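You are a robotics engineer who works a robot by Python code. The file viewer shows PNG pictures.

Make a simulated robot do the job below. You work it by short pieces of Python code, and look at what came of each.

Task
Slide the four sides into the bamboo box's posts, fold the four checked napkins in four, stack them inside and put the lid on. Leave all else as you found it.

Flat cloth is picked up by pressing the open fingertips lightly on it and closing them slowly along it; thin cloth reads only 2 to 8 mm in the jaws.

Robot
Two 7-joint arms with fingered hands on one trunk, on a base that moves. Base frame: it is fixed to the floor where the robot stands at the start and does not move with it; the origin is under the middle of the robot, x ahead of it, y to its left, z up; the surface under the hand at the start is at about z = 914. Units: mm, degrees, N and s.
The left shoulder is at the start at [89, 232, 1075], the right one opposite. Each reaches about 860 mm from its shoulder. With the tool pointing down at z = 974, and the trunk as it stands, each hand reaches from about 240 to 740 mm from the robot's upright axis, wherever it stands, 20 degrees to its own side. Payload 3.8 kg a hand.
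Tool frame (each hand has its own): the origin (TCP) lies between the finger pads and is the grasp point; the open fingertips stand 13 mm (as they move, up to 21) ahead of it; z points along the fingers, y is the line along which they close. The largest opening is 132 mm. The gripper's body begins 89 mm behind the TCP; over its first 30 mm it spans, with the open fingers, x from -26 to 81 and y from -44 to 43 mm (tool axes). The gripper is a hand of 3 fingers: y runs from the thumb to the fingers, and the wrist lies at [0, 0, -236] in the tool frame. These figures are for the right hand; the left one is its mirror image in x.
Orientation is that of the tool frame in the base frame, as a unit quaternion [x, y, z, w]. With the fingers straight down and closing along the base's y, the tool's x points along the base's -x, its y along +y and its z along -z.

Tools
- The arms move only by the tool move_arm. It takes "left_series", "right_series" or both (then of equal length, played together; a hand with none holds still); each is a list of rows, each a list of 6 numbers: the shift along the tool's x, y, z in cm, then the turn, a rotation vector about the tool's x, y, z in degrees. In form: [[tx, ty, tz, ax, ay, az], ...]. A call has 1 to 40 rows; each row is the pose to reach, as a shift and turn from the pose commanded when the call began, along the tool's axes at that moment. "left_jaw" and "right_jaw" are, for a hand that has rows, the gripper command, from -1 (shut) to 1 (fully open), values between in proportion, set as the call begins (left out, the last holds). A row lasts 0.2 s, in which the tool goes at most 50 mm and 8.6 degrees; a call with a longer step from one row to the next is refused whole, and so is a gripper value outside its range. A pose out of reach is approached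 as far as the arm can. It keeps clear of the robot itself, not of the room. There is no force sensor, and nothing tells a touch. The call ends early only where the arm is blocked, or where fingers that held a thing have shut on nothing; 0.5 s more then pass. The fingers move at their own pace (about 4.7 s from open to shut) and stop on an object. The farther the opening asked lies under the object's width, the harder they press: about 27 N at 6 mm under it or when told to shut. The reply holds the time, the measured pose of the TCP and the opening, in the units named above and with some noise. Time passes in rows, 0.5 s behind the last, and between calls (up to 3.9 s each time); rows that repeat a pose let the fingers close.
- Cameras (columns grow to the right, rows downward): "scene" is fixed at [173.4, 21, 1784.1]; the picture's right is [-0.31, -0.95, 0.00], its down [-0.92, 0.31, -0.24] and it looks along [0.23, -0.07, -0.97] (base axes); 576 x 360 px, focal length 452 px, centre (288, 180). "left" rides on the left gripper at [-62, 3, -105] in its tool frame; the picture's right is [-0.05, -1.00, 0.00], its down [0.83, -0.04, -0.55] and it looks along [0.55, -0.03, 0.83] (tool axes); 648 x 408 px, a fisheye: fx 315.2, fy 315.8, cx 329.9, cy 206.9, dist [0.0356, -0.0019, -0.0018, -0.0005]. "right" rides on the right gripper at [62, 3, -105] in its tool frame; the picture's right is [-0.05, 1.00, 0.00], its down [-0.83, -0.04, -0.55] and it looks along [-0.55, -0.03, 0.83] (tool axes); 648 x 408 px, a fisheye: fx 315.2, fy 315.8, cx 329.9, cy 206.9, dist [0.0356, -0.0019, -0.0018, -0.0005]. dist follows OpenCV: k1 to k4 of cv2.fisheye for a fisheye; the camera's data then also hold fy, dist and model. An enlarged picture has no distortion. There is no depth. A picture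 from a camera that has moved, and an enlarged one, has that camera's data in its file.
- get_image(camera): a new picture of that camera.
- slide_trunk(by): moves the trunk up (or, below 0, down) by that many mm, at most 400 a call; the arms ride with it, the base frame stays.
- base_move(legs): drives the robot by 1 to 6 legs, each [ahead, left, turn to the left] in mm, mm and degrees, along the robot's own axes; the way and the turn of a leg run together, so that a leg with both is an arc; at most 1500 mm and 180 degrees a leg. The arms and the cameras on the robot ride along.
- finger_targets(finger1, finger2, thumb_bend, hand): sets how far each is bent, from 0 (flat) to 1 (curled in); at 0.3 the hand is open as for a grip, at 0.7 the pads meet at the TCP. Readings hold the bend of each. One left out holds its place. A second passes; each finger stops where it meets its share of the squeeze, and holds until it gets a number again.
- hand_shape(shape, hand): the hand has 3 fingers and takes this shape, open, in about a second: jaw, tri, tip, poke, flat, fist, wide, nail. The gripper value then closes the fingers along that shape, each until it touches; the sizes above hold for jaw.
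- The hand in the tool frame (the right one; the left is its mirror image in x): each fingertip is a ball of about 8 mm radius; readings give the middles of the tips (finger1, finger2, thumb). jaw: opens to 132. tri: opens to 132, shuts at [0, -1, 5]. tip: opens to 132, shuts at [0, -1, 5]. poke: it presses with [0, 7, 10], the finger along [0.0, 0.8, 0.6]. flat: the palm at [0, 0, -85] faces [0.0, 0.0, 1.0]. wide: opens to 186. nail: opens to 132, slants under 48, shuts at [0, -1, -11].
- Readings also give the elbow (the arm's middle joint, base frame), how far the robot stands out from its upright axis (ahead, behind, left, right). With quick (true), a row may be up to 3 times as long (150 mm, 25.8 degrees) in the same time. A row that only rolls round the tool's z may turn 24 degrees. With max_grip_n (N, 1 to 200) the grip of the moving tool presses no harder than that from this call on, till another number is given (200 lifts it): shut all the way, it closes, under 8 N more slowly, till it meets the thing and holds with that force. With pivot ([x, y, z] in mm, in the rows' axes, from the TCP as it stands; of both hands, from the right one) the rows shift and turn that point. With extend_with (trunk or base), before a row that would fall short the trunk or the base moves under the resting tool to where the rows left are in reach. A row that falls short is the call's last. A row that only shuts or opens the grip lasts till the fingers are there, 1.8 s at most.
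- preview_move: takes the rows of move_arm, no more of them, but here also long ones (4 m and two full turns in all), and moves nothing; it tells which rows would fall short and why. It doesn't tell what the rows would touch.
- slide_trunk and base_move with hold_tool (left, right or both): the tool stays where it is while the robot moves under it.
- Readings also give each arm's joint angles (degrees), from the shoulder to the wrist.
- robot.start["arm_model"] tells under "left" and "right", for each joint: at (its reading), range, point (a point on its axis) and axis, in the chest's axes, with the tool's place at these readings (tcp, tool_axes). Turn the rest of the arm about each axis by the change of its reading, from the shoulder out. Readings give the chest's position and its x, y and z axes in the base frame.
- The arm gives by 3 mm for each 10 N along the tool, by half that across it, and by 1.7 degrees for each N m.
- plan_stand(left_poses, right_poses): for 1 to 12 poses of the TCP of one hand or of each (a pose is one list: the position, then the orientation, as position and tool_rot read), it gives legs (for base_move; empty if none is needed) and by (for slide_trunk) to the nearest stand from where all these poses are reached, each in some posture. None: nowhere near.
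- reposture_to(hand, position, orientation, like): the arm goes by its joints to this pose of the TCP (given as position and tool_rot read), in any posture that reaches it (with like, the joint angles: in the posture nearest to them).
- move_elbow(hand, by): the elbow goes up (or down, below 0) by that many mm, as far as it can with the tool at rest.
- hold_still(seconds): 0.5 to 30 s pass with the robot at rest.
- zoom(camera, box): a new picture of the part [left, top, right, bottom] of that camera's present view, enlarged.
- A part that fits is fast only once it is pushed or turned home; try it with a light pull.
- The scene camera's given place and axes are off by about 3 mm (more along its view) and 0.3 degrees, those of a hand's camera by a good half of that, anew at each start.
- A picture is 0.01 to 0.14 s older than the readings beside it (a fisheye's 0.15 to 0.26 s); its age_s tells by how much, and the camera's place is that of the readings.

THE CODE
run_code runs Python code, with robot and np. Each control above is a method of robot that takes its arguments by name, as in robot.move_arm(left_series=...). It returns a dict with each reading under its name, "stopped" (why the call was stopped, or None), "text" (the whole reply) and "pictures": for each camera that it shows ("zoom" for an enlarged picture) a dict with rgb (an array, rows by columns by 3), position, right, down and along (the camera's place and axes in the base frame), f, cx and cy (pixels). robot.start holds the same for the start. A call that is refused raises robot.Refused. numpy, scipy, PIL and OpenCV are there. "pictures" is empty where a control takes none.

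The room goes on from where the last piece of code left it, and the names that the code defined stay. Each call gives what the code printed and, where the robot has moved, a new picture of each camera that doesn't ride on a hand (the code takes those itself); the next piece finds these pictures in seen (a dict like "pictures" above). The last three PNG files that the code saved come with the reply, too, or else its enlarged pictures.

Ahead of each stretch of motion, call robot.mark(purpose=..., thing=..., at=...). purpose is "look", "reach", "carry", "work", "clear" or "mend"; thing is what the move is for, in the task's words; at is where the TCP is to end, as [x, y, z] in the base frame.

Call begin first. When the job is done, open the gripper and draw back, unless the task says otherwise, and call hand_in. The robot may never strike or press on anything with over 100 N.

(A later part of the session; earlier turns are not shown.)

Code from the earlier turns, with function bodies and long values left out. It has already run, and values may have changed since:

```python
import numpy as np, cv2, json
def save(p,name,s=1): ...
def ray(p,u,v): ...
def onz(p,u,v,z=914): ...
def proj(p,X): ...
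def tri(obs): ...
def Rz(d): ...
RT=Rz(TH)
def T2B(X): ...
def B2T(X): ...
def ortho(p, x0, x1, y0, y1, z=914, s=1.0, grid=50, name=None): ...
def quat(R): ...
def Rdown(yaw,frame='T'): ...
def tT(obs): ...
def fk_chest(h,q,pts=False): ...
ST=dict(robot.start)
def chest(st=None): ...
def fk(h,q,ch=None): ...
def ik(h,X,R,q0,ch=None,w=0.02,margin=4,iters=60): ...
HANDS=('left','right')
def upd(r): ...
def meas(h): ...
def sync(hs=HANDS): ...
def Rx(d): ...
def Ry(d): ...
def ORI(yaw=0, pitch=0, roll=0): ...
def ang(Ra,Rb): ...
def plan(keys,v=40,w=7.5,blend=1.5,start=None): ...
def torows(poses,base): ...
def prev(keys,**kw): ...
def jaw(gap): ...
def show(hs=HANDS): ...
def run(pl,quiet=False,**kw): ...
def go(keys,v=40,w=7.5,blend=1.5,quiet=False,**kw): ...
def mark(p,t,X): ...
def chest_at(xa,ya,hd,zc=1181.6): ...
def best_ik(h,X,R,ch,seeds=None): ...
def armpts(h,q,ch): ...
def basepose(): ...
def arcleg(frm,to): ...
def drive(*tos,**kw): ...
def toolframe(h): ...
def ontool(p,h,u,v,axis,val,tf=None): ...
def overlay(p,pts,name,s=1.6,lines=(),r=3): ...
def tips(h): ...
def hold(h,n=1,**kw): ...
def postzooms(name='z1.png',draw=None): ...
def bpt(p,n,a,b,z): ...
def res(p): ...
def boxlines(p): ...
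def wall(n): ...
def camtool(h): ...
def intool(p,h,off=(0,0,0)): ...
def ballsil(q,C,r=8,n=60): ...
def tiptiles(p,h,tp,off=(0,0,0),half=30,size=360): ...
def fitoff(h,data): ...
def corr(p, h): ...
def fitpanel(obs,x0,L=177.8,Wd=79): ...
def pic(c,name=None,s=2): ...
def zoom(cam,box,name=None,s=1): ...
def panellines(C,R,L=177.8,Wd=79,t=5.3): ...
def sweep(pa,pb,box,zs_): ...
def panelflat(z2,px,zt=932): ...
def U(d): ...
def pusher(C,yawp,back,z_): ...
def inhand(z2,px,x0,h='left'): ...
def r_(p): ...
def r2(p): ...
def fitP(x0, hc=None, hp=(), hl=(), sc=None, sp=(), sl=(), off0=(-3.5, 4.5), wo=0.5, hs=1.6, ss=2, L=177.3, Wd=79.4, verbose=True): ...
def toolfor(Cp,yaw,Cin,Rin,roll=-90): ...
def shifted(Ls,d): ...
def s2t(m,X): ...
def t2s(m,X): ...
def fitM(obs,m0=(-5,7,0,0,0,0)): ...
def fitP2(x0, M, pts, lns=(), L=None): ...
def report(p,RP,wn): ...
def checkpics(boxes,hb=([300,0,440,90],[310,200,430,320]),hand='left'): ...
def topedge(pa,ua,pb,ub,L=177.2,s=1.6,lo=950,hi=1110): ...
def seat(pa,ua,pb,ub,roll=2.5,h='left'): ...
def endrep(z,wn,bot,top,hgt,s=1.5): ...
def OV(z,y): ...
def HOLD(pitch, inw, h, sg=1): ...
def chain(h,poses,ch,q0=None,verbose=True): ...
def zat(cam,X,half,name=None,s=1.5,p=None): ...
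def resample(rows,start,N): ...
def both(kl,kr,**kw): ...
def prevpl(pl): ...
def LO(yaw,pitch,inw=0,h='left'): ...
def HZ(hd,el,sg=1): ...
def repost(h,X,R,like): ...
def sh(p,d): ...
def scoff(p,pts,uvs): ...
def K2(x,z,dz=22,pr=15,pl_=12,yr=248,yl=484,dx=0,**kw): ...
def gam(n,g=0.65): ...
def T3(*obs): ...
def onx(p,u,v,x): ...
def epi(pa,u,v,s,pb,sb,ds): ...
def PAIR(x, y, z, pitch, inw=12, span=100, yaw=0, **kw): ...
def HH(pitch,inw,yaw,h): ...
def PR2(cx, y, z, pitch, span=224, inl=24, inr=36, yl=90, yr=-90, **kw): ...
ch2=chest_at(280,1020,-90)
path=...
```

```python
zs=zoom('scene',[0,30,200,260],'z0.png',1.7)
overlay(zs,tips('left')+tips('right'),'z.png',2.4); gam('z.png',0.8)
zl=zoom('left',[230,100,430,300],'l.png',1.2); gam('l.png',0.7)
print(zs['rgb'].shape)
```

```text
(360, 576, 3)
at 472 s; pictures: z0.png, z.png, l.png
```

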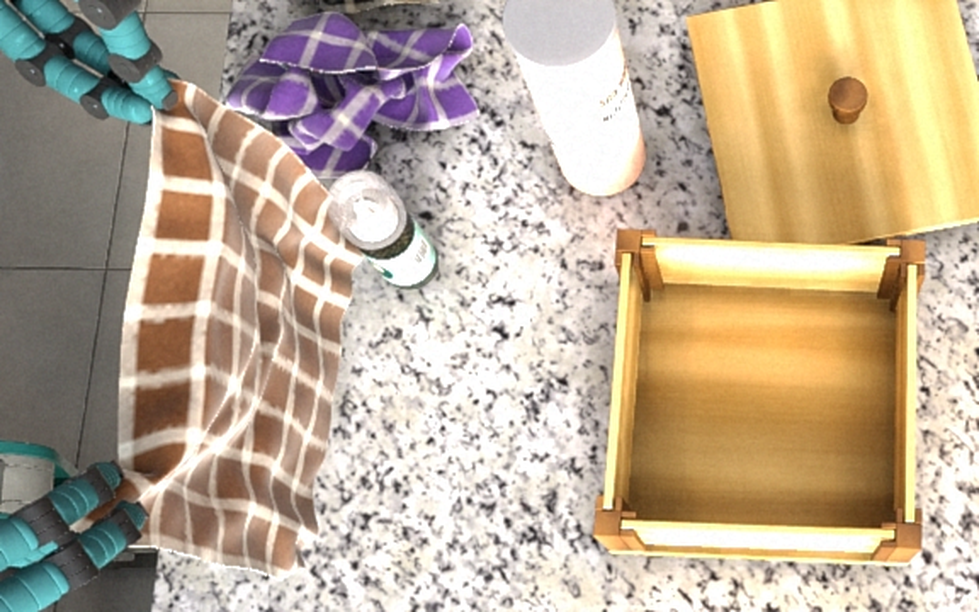

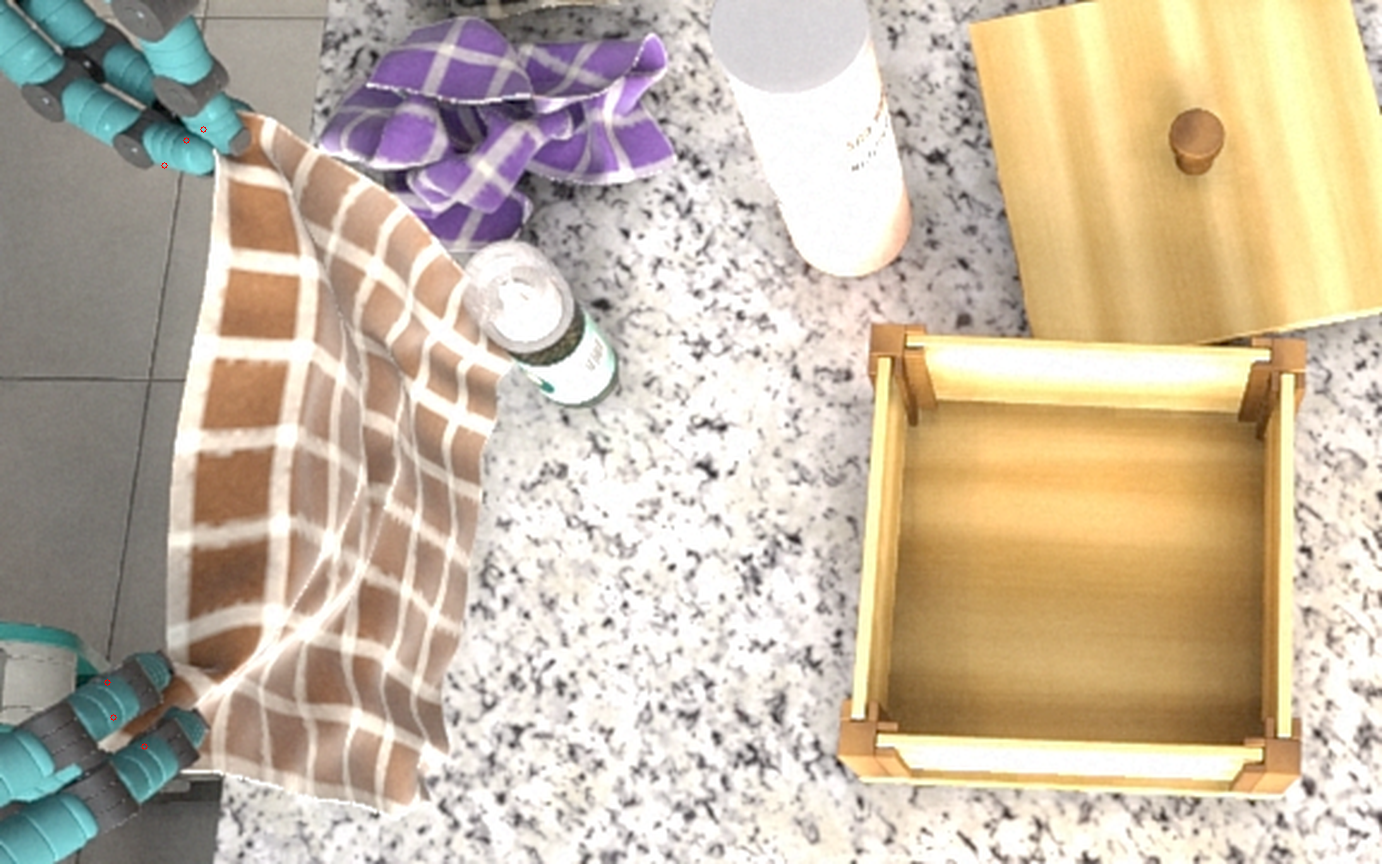

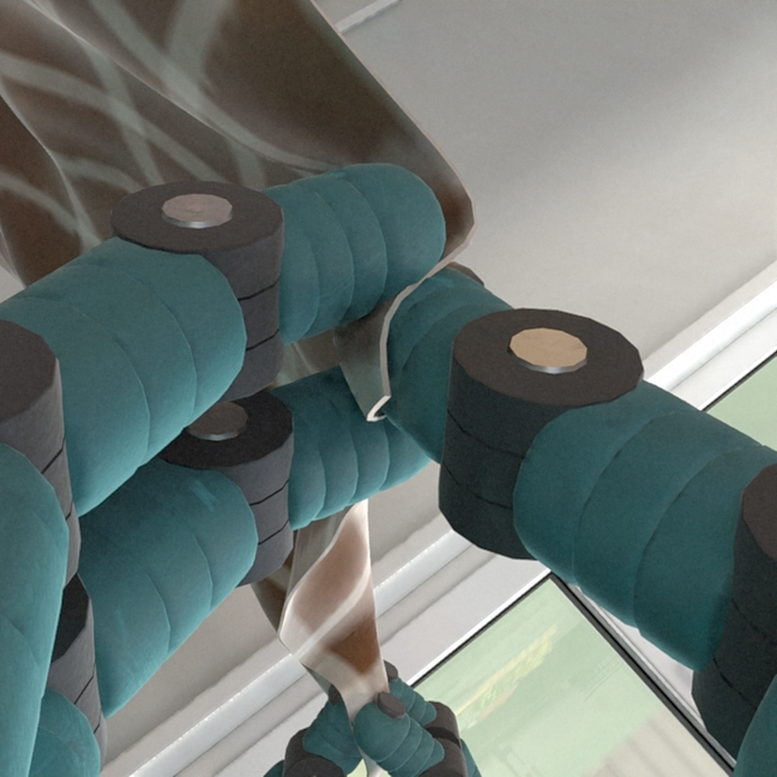

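```python
print([B2T(onz(zs,u/2.4,v/2.4,965)).round() for u,v in [(415,805),(445,750),(510,370)]],[B2T(onz(zs,u/2.4,v/2.4,915)).round() for u,v in [(322,60),(218,850)]])
def PR3(cx,y,z,pitch,**kw):
    k=PR2(cx,y,z,pitch,**kw); k['left'][0][1]+=-2; k['right'][0][1]+=2; k['left'][0][2]-=2; return k
keys=[PR3(315,500,1210,30,inl=26,inr=36),PR3(297,552,1185,24,inr=32),PR3(297,552,1145,24,inr=32,v=18),PR3(297,480,1110,26,inr=32,v=20),PR3(297,410,1075,28,inr=32,v=20),PR3(297,372,1056,30,inr=32,v=16)]
pl=plan(keys,v=26,w=6)
rest=[PR3(297,345,1045,30,inr=32),PR3(297,376,1025,28,inr=32),PR3(297,430,985,24,inr=30),PR3(297,505,935,20,inr=28)]
ok=prevpl(plan(keys+rest,v=30))
if ok:
    mark('work','brown napkin',(185,374,1056)); r=run(pl)
```

```text
[array([236., 397., 965.]), array([262., 385., 965.]), array([457., 371., 965.])] [array([660., 512., 915.]), array([217., 513., 915.])]
28 rows: every row is in reach
left T [ 408.9  369.7 1054.1] err [-0.1 -0.3  0.1] aerr 0.2 gap 0.0 q [  87   54  -65   77   92  -58 -145] elb [ 680.  719. 1212.]
right T [ 185.3  373.6 1056.8] err [ 0.3 -0.4  0.8] aerr 0.3 gap 0.0 q [ 110   54 -106   76  134  -33   16] elb [ -93.  719. 1302.]
at 477 s; pictures: scene
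```

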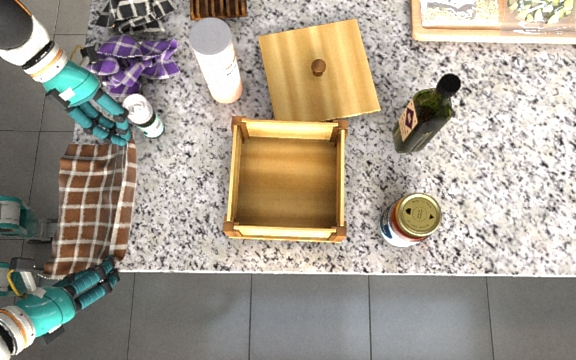

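```python
zs=zoom('scene',[0,110,200,310],'z.png',1.7); gam('z.png',0.8)
im=ortho(zs,130,470,330,580,z=915,s=3,name='o.png',grid=20)
pr=pic('right','r.png',1.5); gam('r.png',0.75)
```

```text
at 477 s; pictures: z.png, o.png, r.png
```

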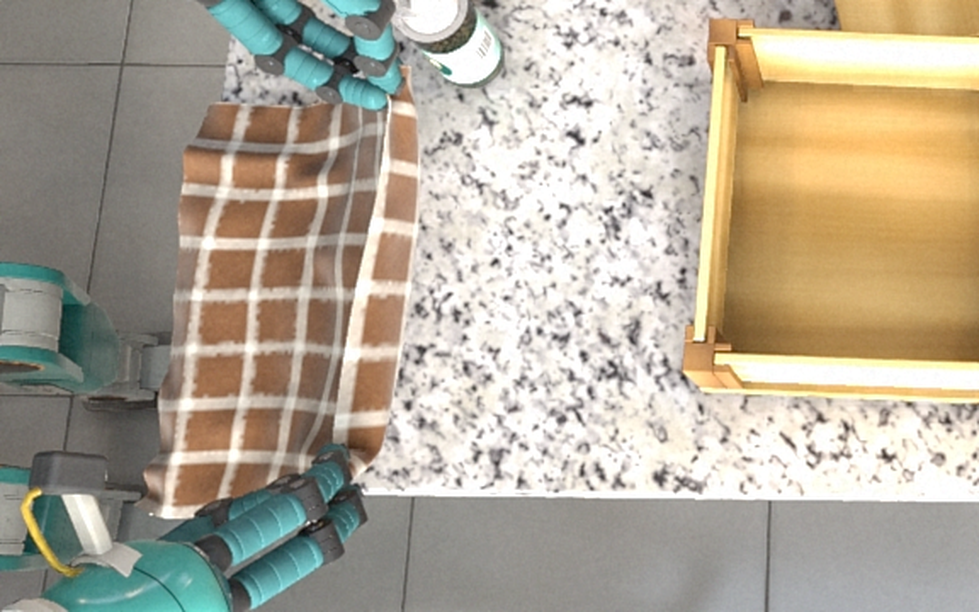

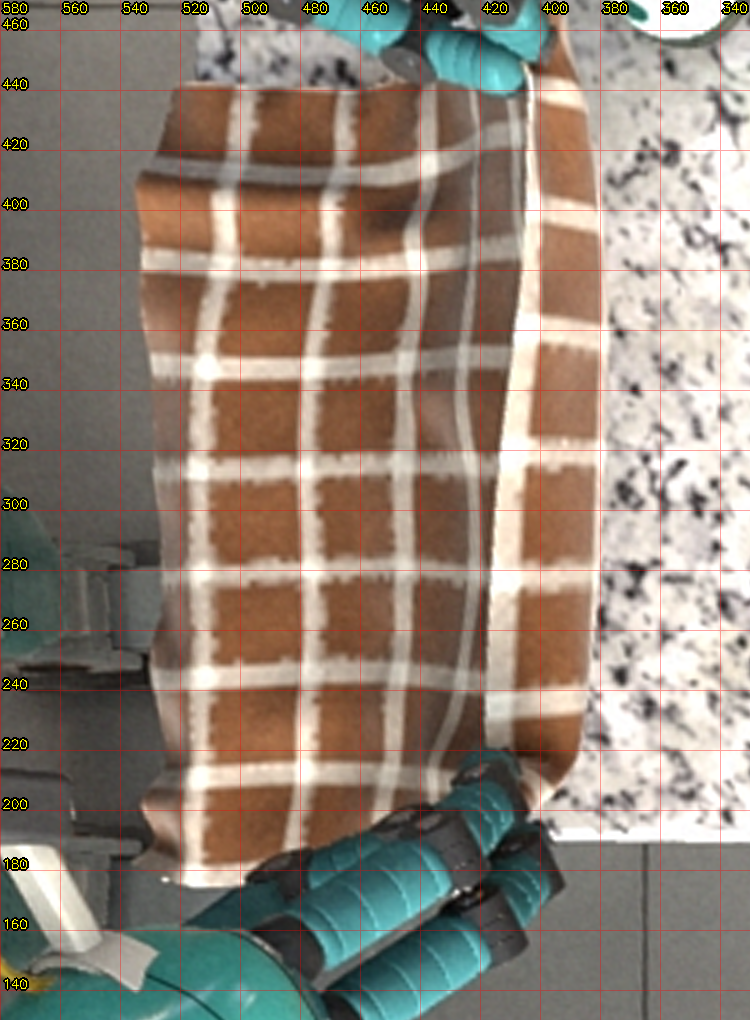

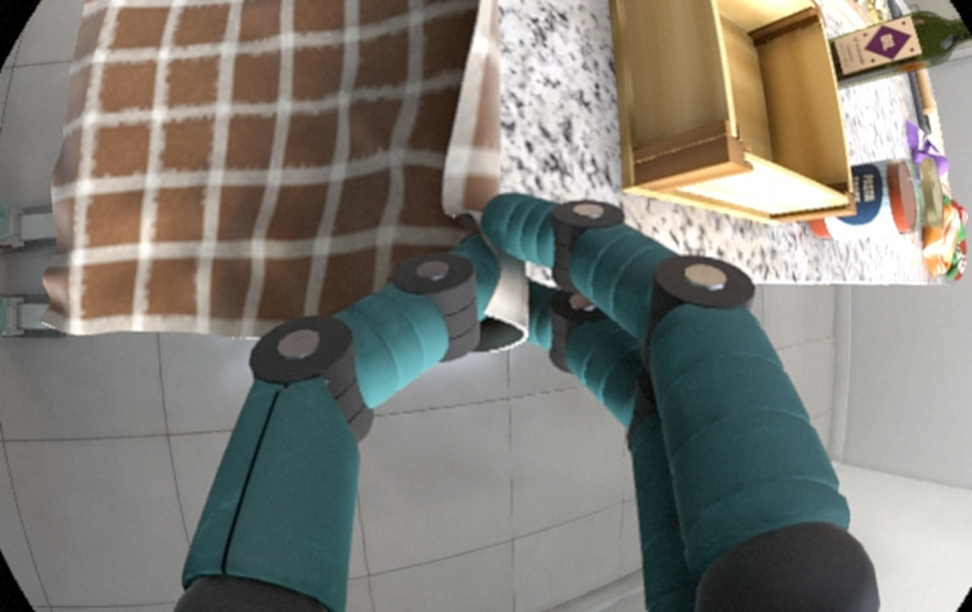

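```python
keys=[PR3(280,350,1050,30,inr=32,v=12),PR3(277,322,1045,30,inr=32,v=12)]
pl=plan(keys,blend=1)
if prevpl(pl):
    mark('work','brown napkin',(165,324,1045)); r=run(pl)
```

```text
6 rows: every row is in reach
left T [ 388.7  320.1 1042.7] err [-0.3  0.1 -0.3] aerr 0.3 gap 0.0 q [  90   44  -66   59   94  -58 -155] elb [ 625.  691. 1204.]
right T [ 165.2  324.3 1044.7] err [ 0.2  0.3 -0.3] aerr 0.3 gap 0.0 q [ 104   47 -101   58  140  -42    4] elb [ -69.  698. 1265.]
at 479 s; pictures: scene
```

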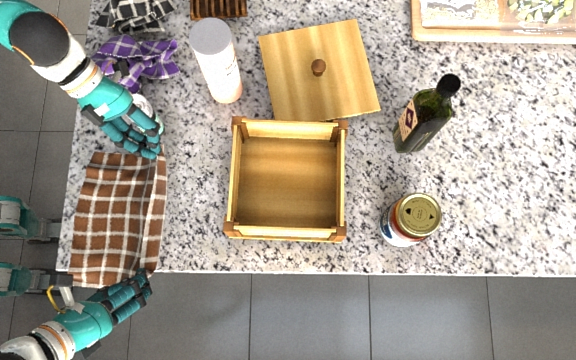

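```python
zs=zoom('scene',[0,110,200,310],'z.png',1.7); gam('z.png',0.8)
im=ortho(zs,130,470,310,560,z=915,s=3,name='o.png',grid=20)
```

```text
at 479 s; pictures: z.png, o.png
```

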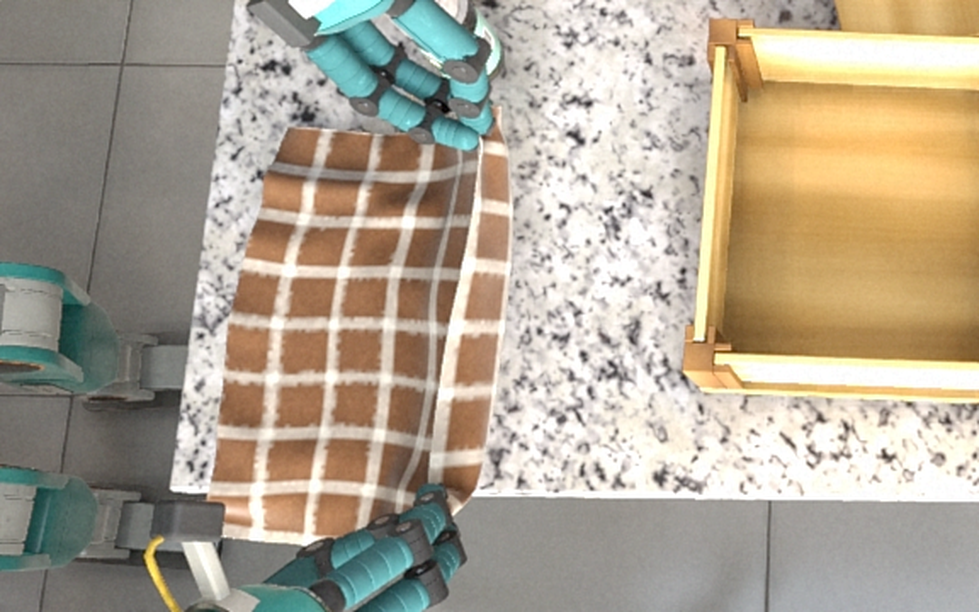

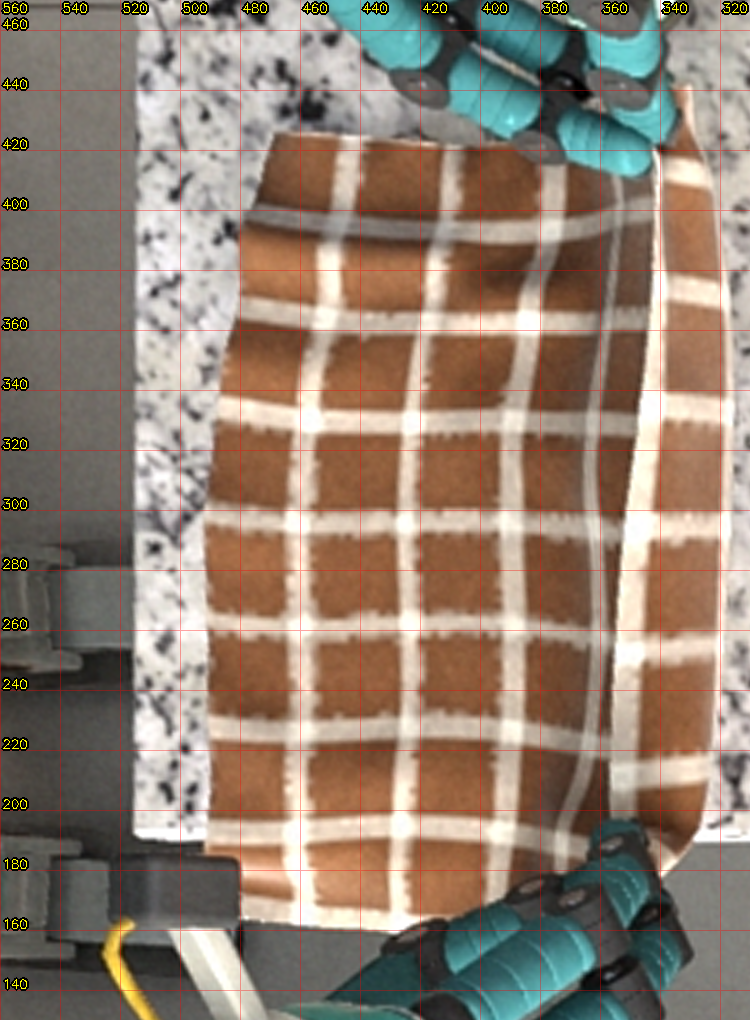

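```python
def LR(l,r,pitch,inl=24,inr=30,**kw):
    return dict(left=(np.array(l,float),Rz(-90)@HH(pitch,inl,90,'left')),right=(np.array(r,float),Rz(-90)@HH(pitch,inr,-90,'right')),**kw)
keys=[LR((396,336,1020),(172,350,1020),29),LR((404,385,988),(180,402,987),27),LR((408,432,958),(184,450,957),25),LR((409,462,941),(184,480,942),23,v=10)]
pl=plan(keys,v=16)
if prevpl(pl):
    mark('work','brown napkin',(184,480,942)); r=run(pl)
```

```text
15 rows: every row is in reach
left T [409.6 462.  941.5] err [0.6 0.  0.5] aerr 0.3 gap 0.0 q [  78   61  -72   97   85  -50 -132] elb [ 723.  749. 1178.]
right T [183.8 480.  942.2] err [-0.2  0.   0.2] aerr 0.1 gap 0.0 q [ 114   55 -126  100  125  -13   33] elb [ -99.  728. 1316.]
at 483 s; pictures: scene
```

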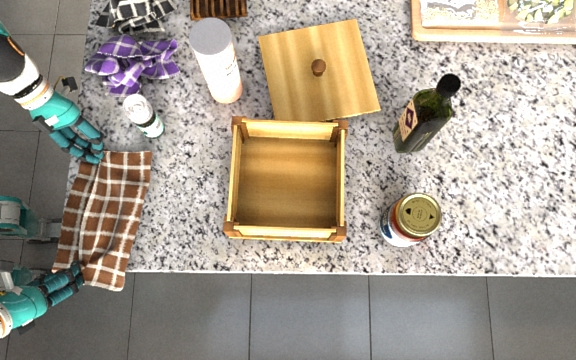

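```python
zs=zoom('scene',[20,130,180,300],'z.png',1.7); gam('z.png',0.8)
im=ortho(zs,130,470,310,560,z=917,s=3,name='o.png',grid=20)
pr=pic('right','r.png',1.5); gam('r.png',0.75)
pL=pic('left','l.png',1.5); gam('l.png',0.75)
```

```text
at 483 s; pictures: o.png, r.png, l.png
```

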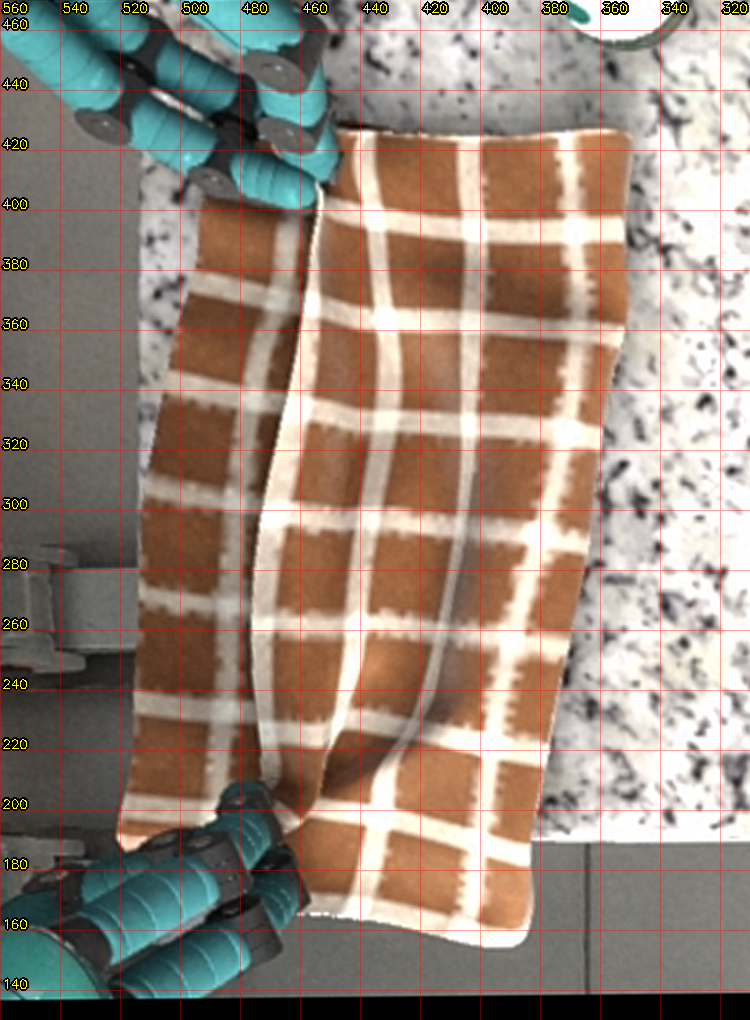

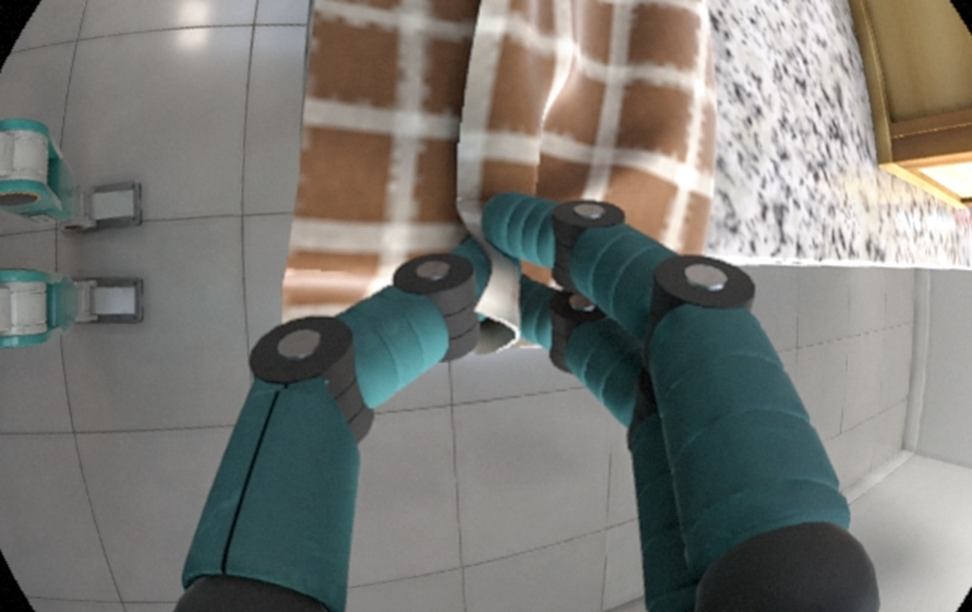

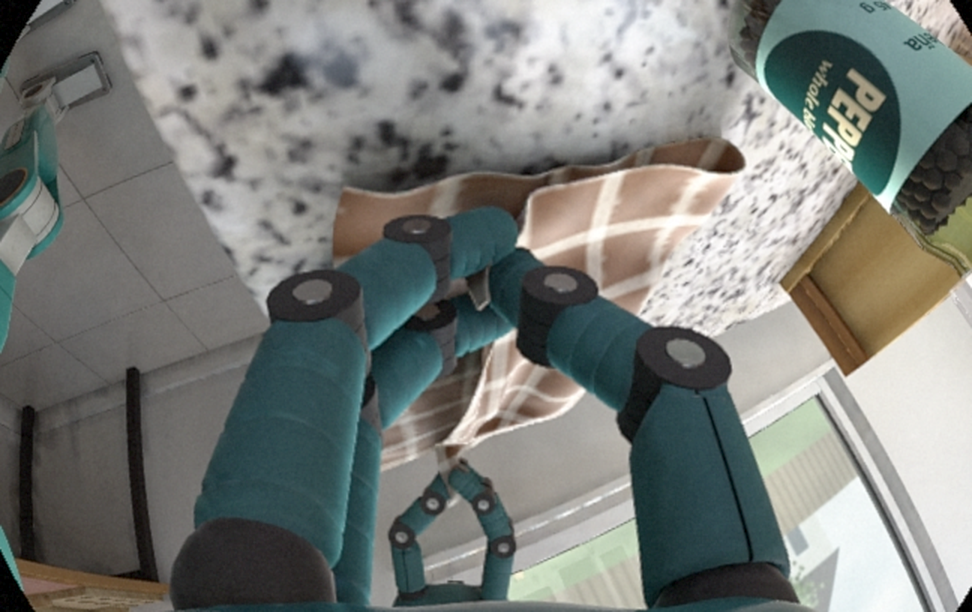

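```python
keys=[LR((411,490,937),(187,512,937),25,v=10)]
pl=plan(keys,blend=1)
if prevpl(pl):
    mark('work','brown napkin',(187,512,937)); r=run(pl)
```

```text
5 rows: every row is in reach
left T [411.1 490.1 936.3] err [ 0.1  0.1 -0.7] aerr 0.3 gap 0.0 q [  76   64  -72  106   78  -48 -125] elb [ 739.  764. 1179.]
right T [186.2 511.7 937.8] err [-0.8 -0.3  0.8] aerr 0.2 gap 0.0 q [ 123   51 -140  109  123    1   40] elb [ -70.  732. 1352.]
at 484 s; pictures: scene
```

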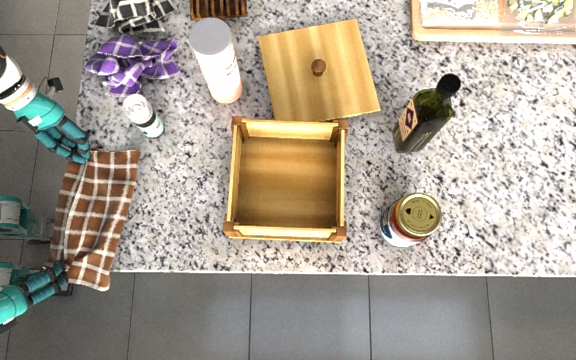

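```python
zs=zoom('scene',[10,130,180,300],'z.png',1.7); gam('z.png',0.8)
im=ortho(zs,130,470,310,560,z=917,s=3,name='o.png',grid=20)
pr=pic('right','r.png',1.5); gam('r.png',0.75)
pL=pic('left','l.png',1.5); gam('l.png',0.75)
```

```text
at 484 s; pictures: o.png, r.png, l.png
```

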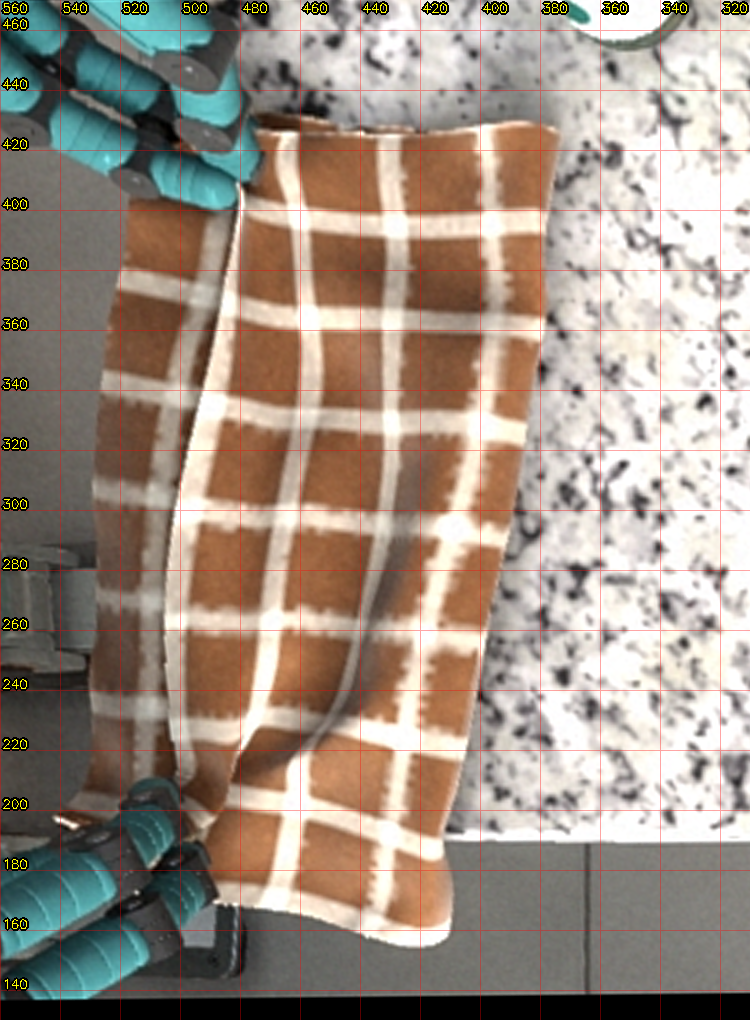

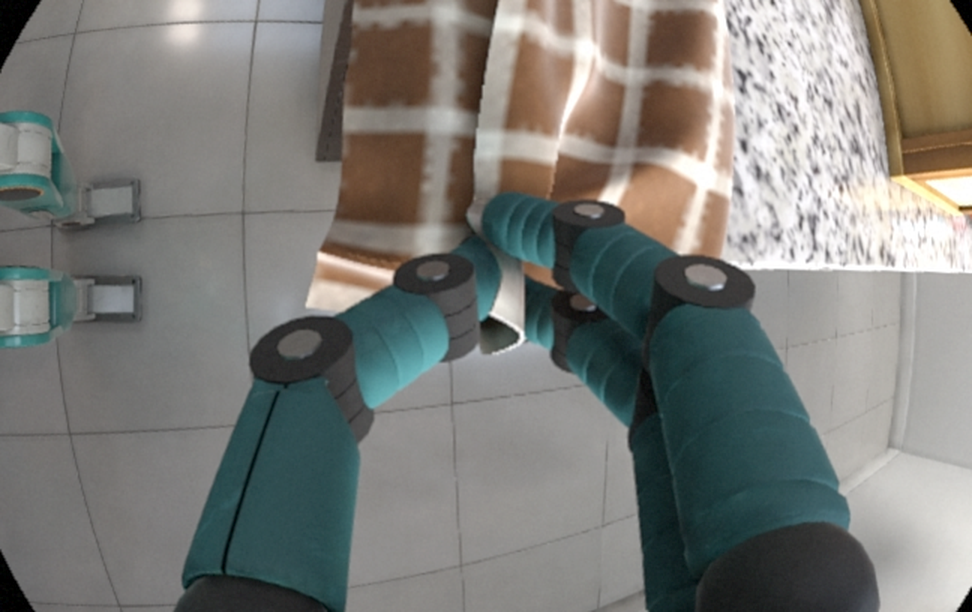

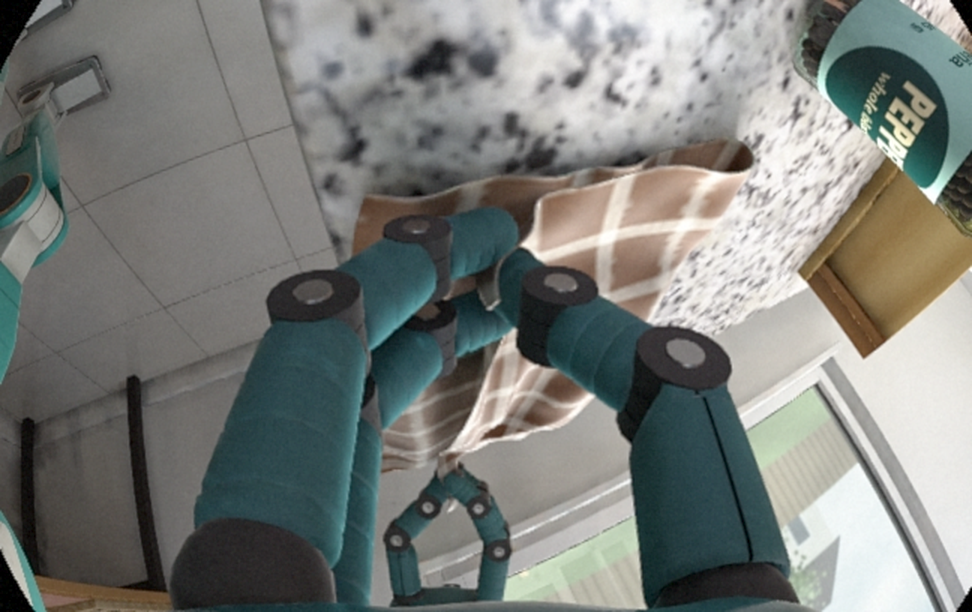

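```python
keys=[LR((408,450,990),(184,470,990),26,inr=30),LR((402,385,1040),(178,390,1040),28),LR((396,335,1046),(172,335,1046),30),LR((394,312,1044),(170,303,1045),30,v=12)]
pl=plan(keys,v=20)
if prevpl(pl):
    mark('mend','brown napkin',(170,303,1045)); r=run(pl)
```

```text
16 rows: every row is in reach
left T [ 394.1  312.2 1043.9] err [ 0.1  0.2 -0.1] aerr 0.2 gap 0.0 q [  90   42  -66   54   95  -58 -158] elb [ 617.  689. 1205.]
right T [ 170.6  303.2 1045.5] err [0.6 0.2 0.5] aerr 0.2 gap 0.0 q [ 103   42 -100   48  139  -45    4] elb [ -40.  688. 1256.]
at 488 s; pictures: scene
```

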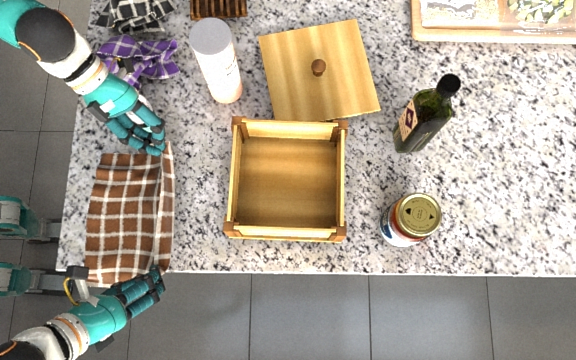

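```python
zs=zoom('scene',[10,120,190,300],'z.png',1.7); gam('z.png',0.8)
im=ortho(zs,130,470,290,540,z=915,s=3,name='o.png',grid=20)
```

```text
at 488 s; pictures: z.png, o.png
```

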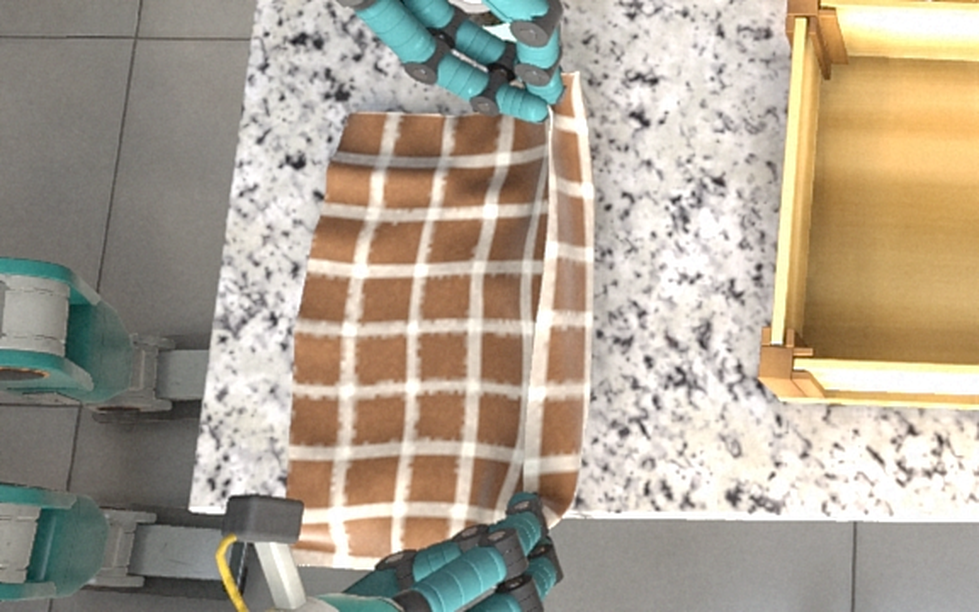

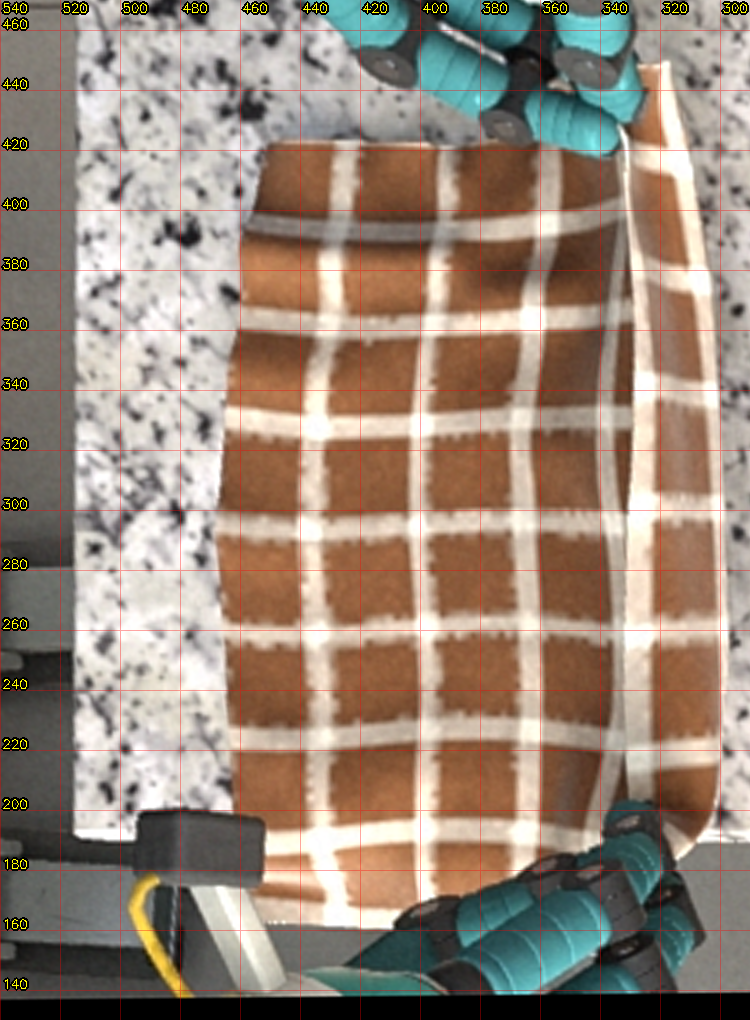

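```python
keys=[LR((398,334,1033),(174,344,1036),29),LR((403,385,1012),(179,395,1014),27),LR((407,430,975),(183,441,976),25),LR((409,456,947),(185,468,947),24,v=12)]
pl=plan(keys,v=16)
if prevpl(pl):
    mark('work','brown napkin',(185,468,947)); r=run(pl)
```

```text
15 rows: every row is in reach
left T [409.7 456.2 946.2] err [ 0.7  0.2 -0.8] aerr 0.3 gap 0.0 q [  78   61  -71   97   84  -50 -132] elb [ 722.  748. 1179.]
right T [184.7 468.  947.1] err [-0.3 -0.   0.1] aerr 0.2 gap 0.0 q [ 113   55 -124   98  125  -14   32] elb [-100.  726. 1311.]
at 491 s; pictures: scene
```

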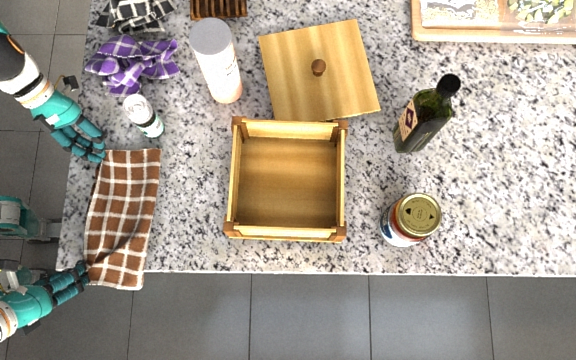

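```python
zs=zoom('scene',[10,130,180,300],'z.png',1.7); gam('z.png',0.8)
im=ortho(zs,130,470,290,540,z=917,s=3,name='o.png',grid=20)
pr=pic('right','r.png',1.5); gam('r.png',0.75)
pL=pic('left','l.png',1.5); gam('l.png',0.75)
```

```text
at 491 s; pictures: o.png, r.png, l.png
```

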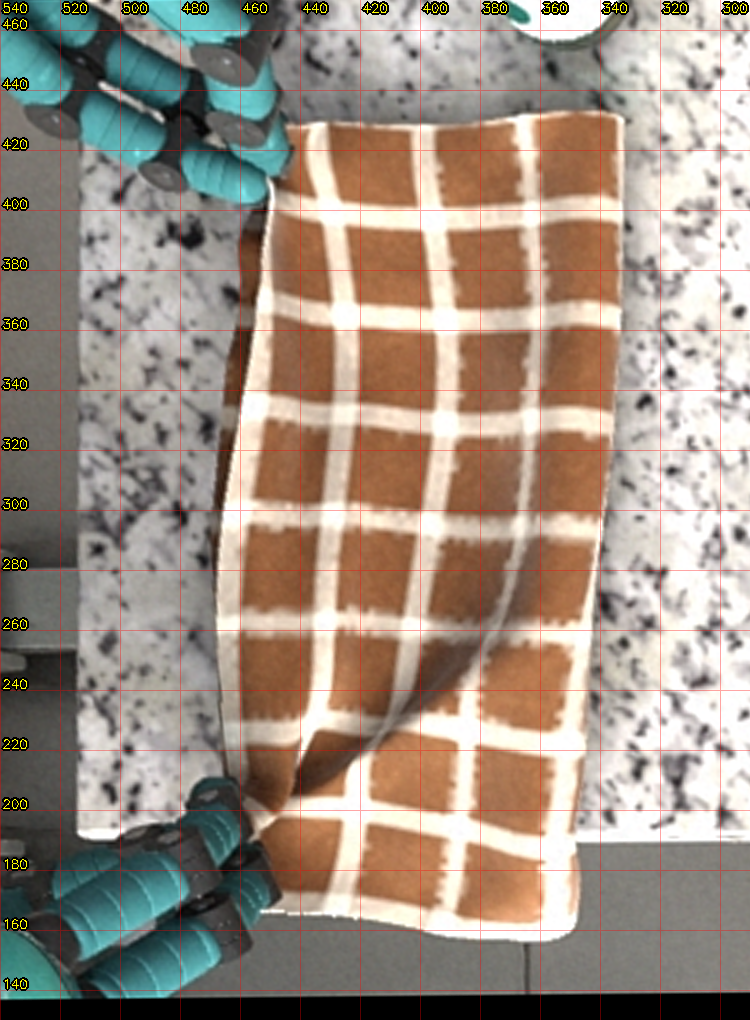

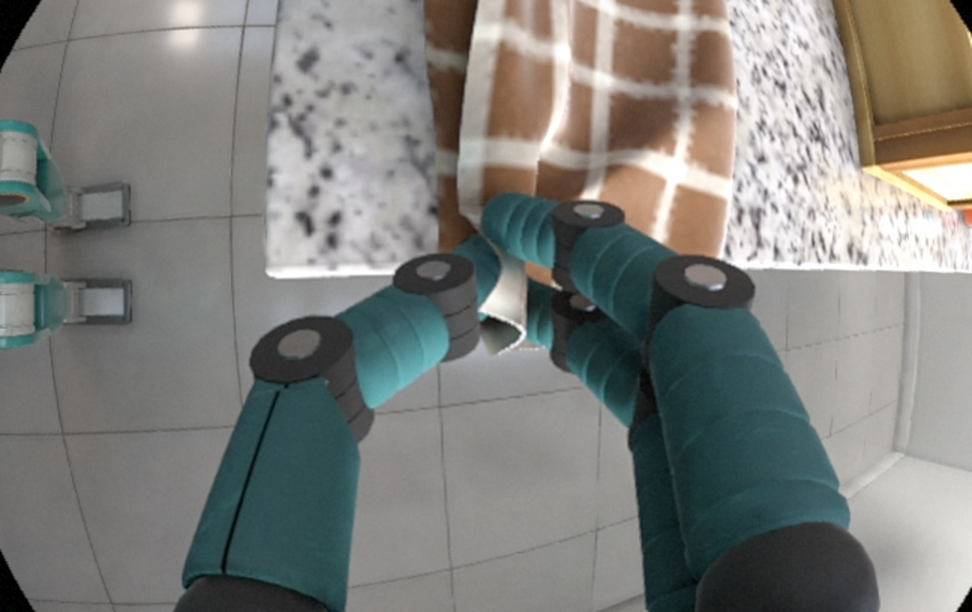

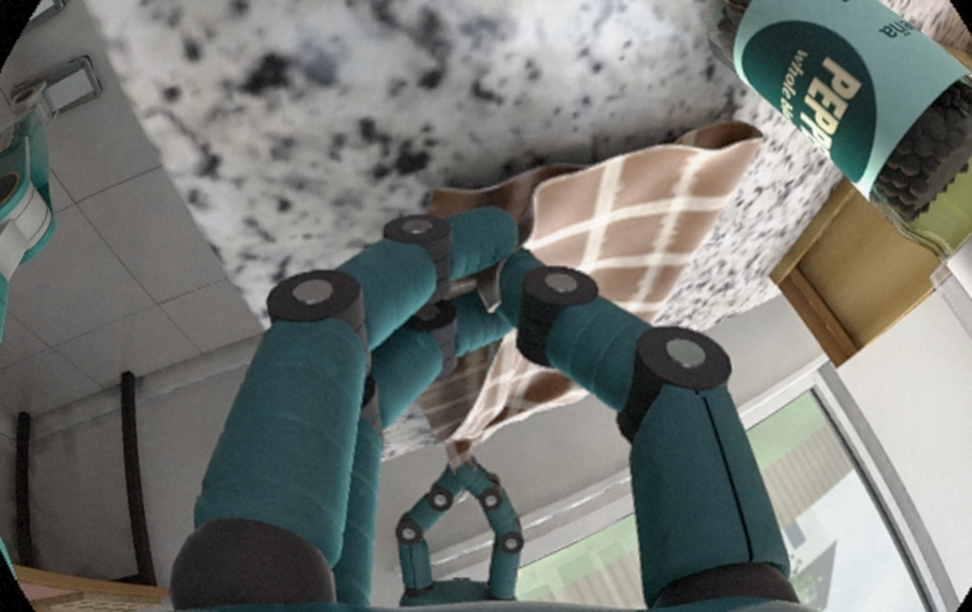

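```python
mark('work','brown napkin',(184,470,936))
r=run(plan([LR((410,459,934),(184,471,936),26,v=8)],blend=1),quiet=True)
mark('clear','brown napkin',(170,540,1000))
keys=[LR((411,466,937),(183,478,938),28,n=5),LR((413,500,965),(178,512,966),30,v=14),LR((415,540,1010),(172,550,1010),30,v=22)]
r=run(plan(keys,blend=1),left_jaw=jaw(36),right_jaw=jaw(36))
```

```text
left T [ 415.3  540.  1010.1] err [0.3 0.  0.1] aerr 0.3 gap 35.6 q [  79   75  -67  123   75  -52 -114] elb [ 770.  797. 1217.]
right T [ 172.1  548.4 1010.4] err [ 0.1 -1.6  0.4] aerr 0.7 gap 36.2 q [ 139   58 -147  122  164    4   -1] elb [ -93.  785. 1411.]
at 496 s; pictures: scene
```

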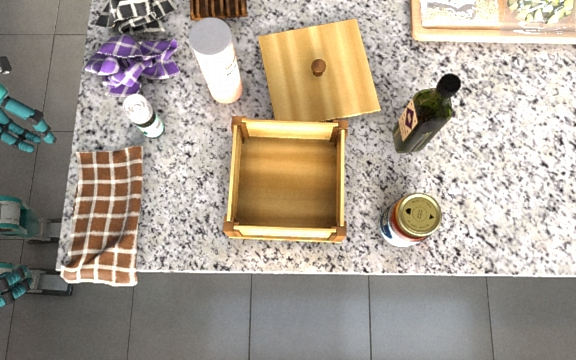

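```python
zs=zoom('scene',[30,135,180,305],'z.png',1.7); gam('z.png',0.8)
im=ortho(zs,130,470,290,540,z=917,s=3,name='o.png',grid=20)
pr=pic('right','r.png',1.5); gam('r.png',0.75)
pL=pic('left','l.png',1.5); gam('l.png',0.75)
```

```text
at 496 s; pictures: o.png, r.png, l.png
```

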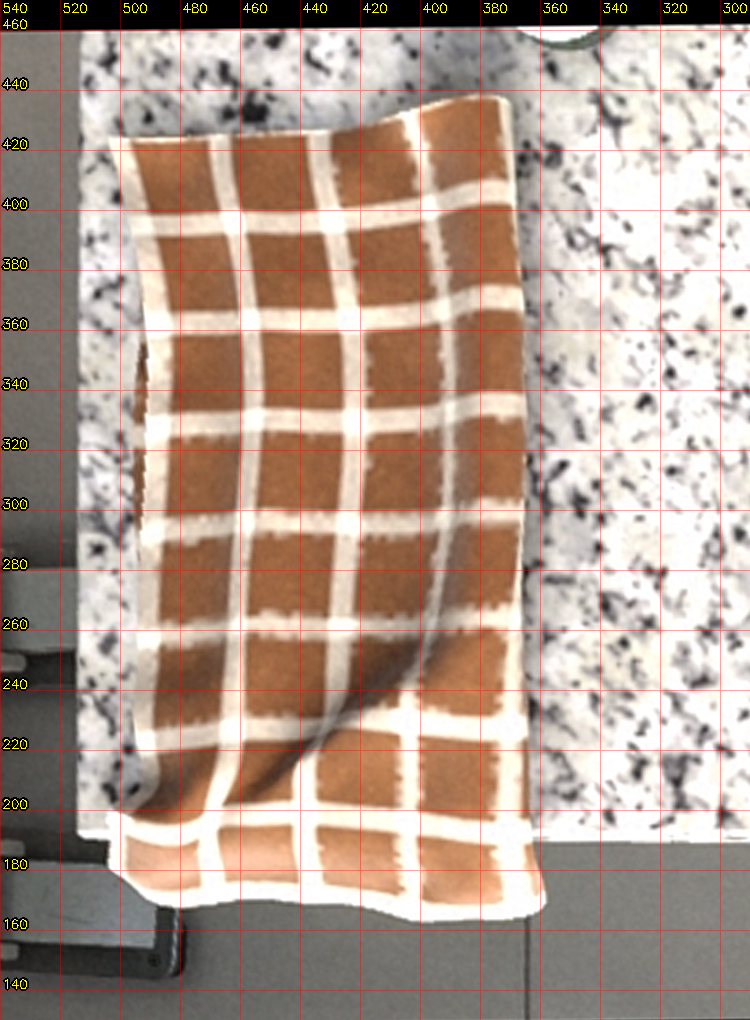

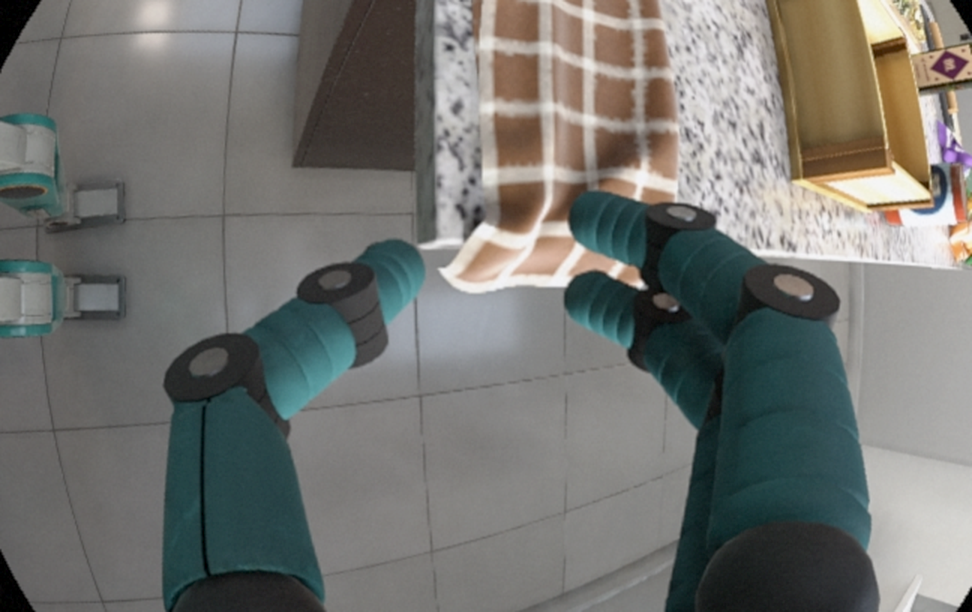

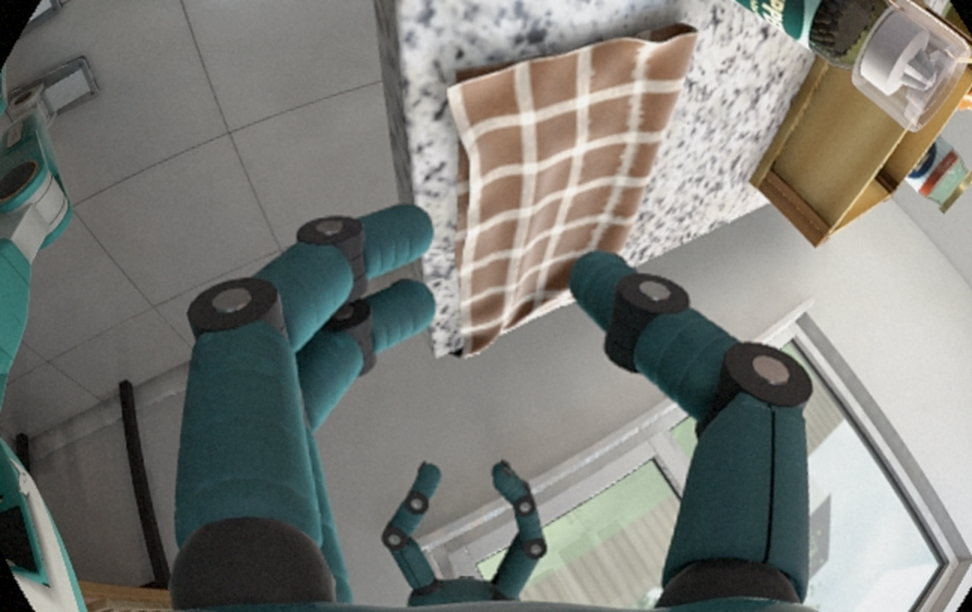

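```python
mark('reach','brown napkin',(24,330,1010))
r=drive((-450,432,0))
qb,e=ik('right',T2B((95,350,950)),RT@HOLD(80,14,'right'),[80,42,-100,110,-10,-72,-56],chest(),margin=6); print(qb.round(),e)
qa=np.array(ST['right_joint angles'])
for t in np.linspace(0,1,7):
    X,R=fk('right',qa+(qb-qa)*t); print(B2T(X).round(),end=' ')
prevpl(plan([dict(right=((60,335,990),HH(55,22,0,'right'))),dict(right=((100,360,925),HOLD(82,14,'right')))],v=25,w=8))
```

```text
stopped None base [-445.3  411.4    2.2] chest [-300.3, 535.1, 1181.8] out [530.0, 280.0, 560.0, 440.0]
left T [  35.6  564.7 1009.5] err [0. 0. 0.] aerr 0.0 gap 35.6 q [  79   75  -67  123   75  -52 -114] elb [-235.  910. 1217.]
right T [  35.5  321.6 1009.4] err [0. 0. 0.] aerr 0.0 gap 36.2 q [ 139   58 -147  122  164    4   -1] elb [-191.   49. 1410.]
[  81.   47. -104.  120.  -20.  -81.  -60.] 0.04996888505547831
[  35.  322. 1009.] [-37. 331. 941.] [-70. 301. 881.] [-47. 275. 840.] [ 12. 282. 832.] [ 70. 318. 869.] [ 95. 350. 950.] 27 rows: right hand would fall short: row 2, 3, 4, 5, 6, 7, 8, 9, 10, 11, 12, 13, 14, 15, 16, 17, 18, 19, 20, 21, 22, 23, 24 (row 2: joint 3, 5 at its end (1 is at the shoulder); short by 1.0 mm and 7.0 degrees; another posture of the arm reaches the last pose; with extend_with the robot looks for a place from which the rows are in reach)
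at 505 s; pictures: scene
```

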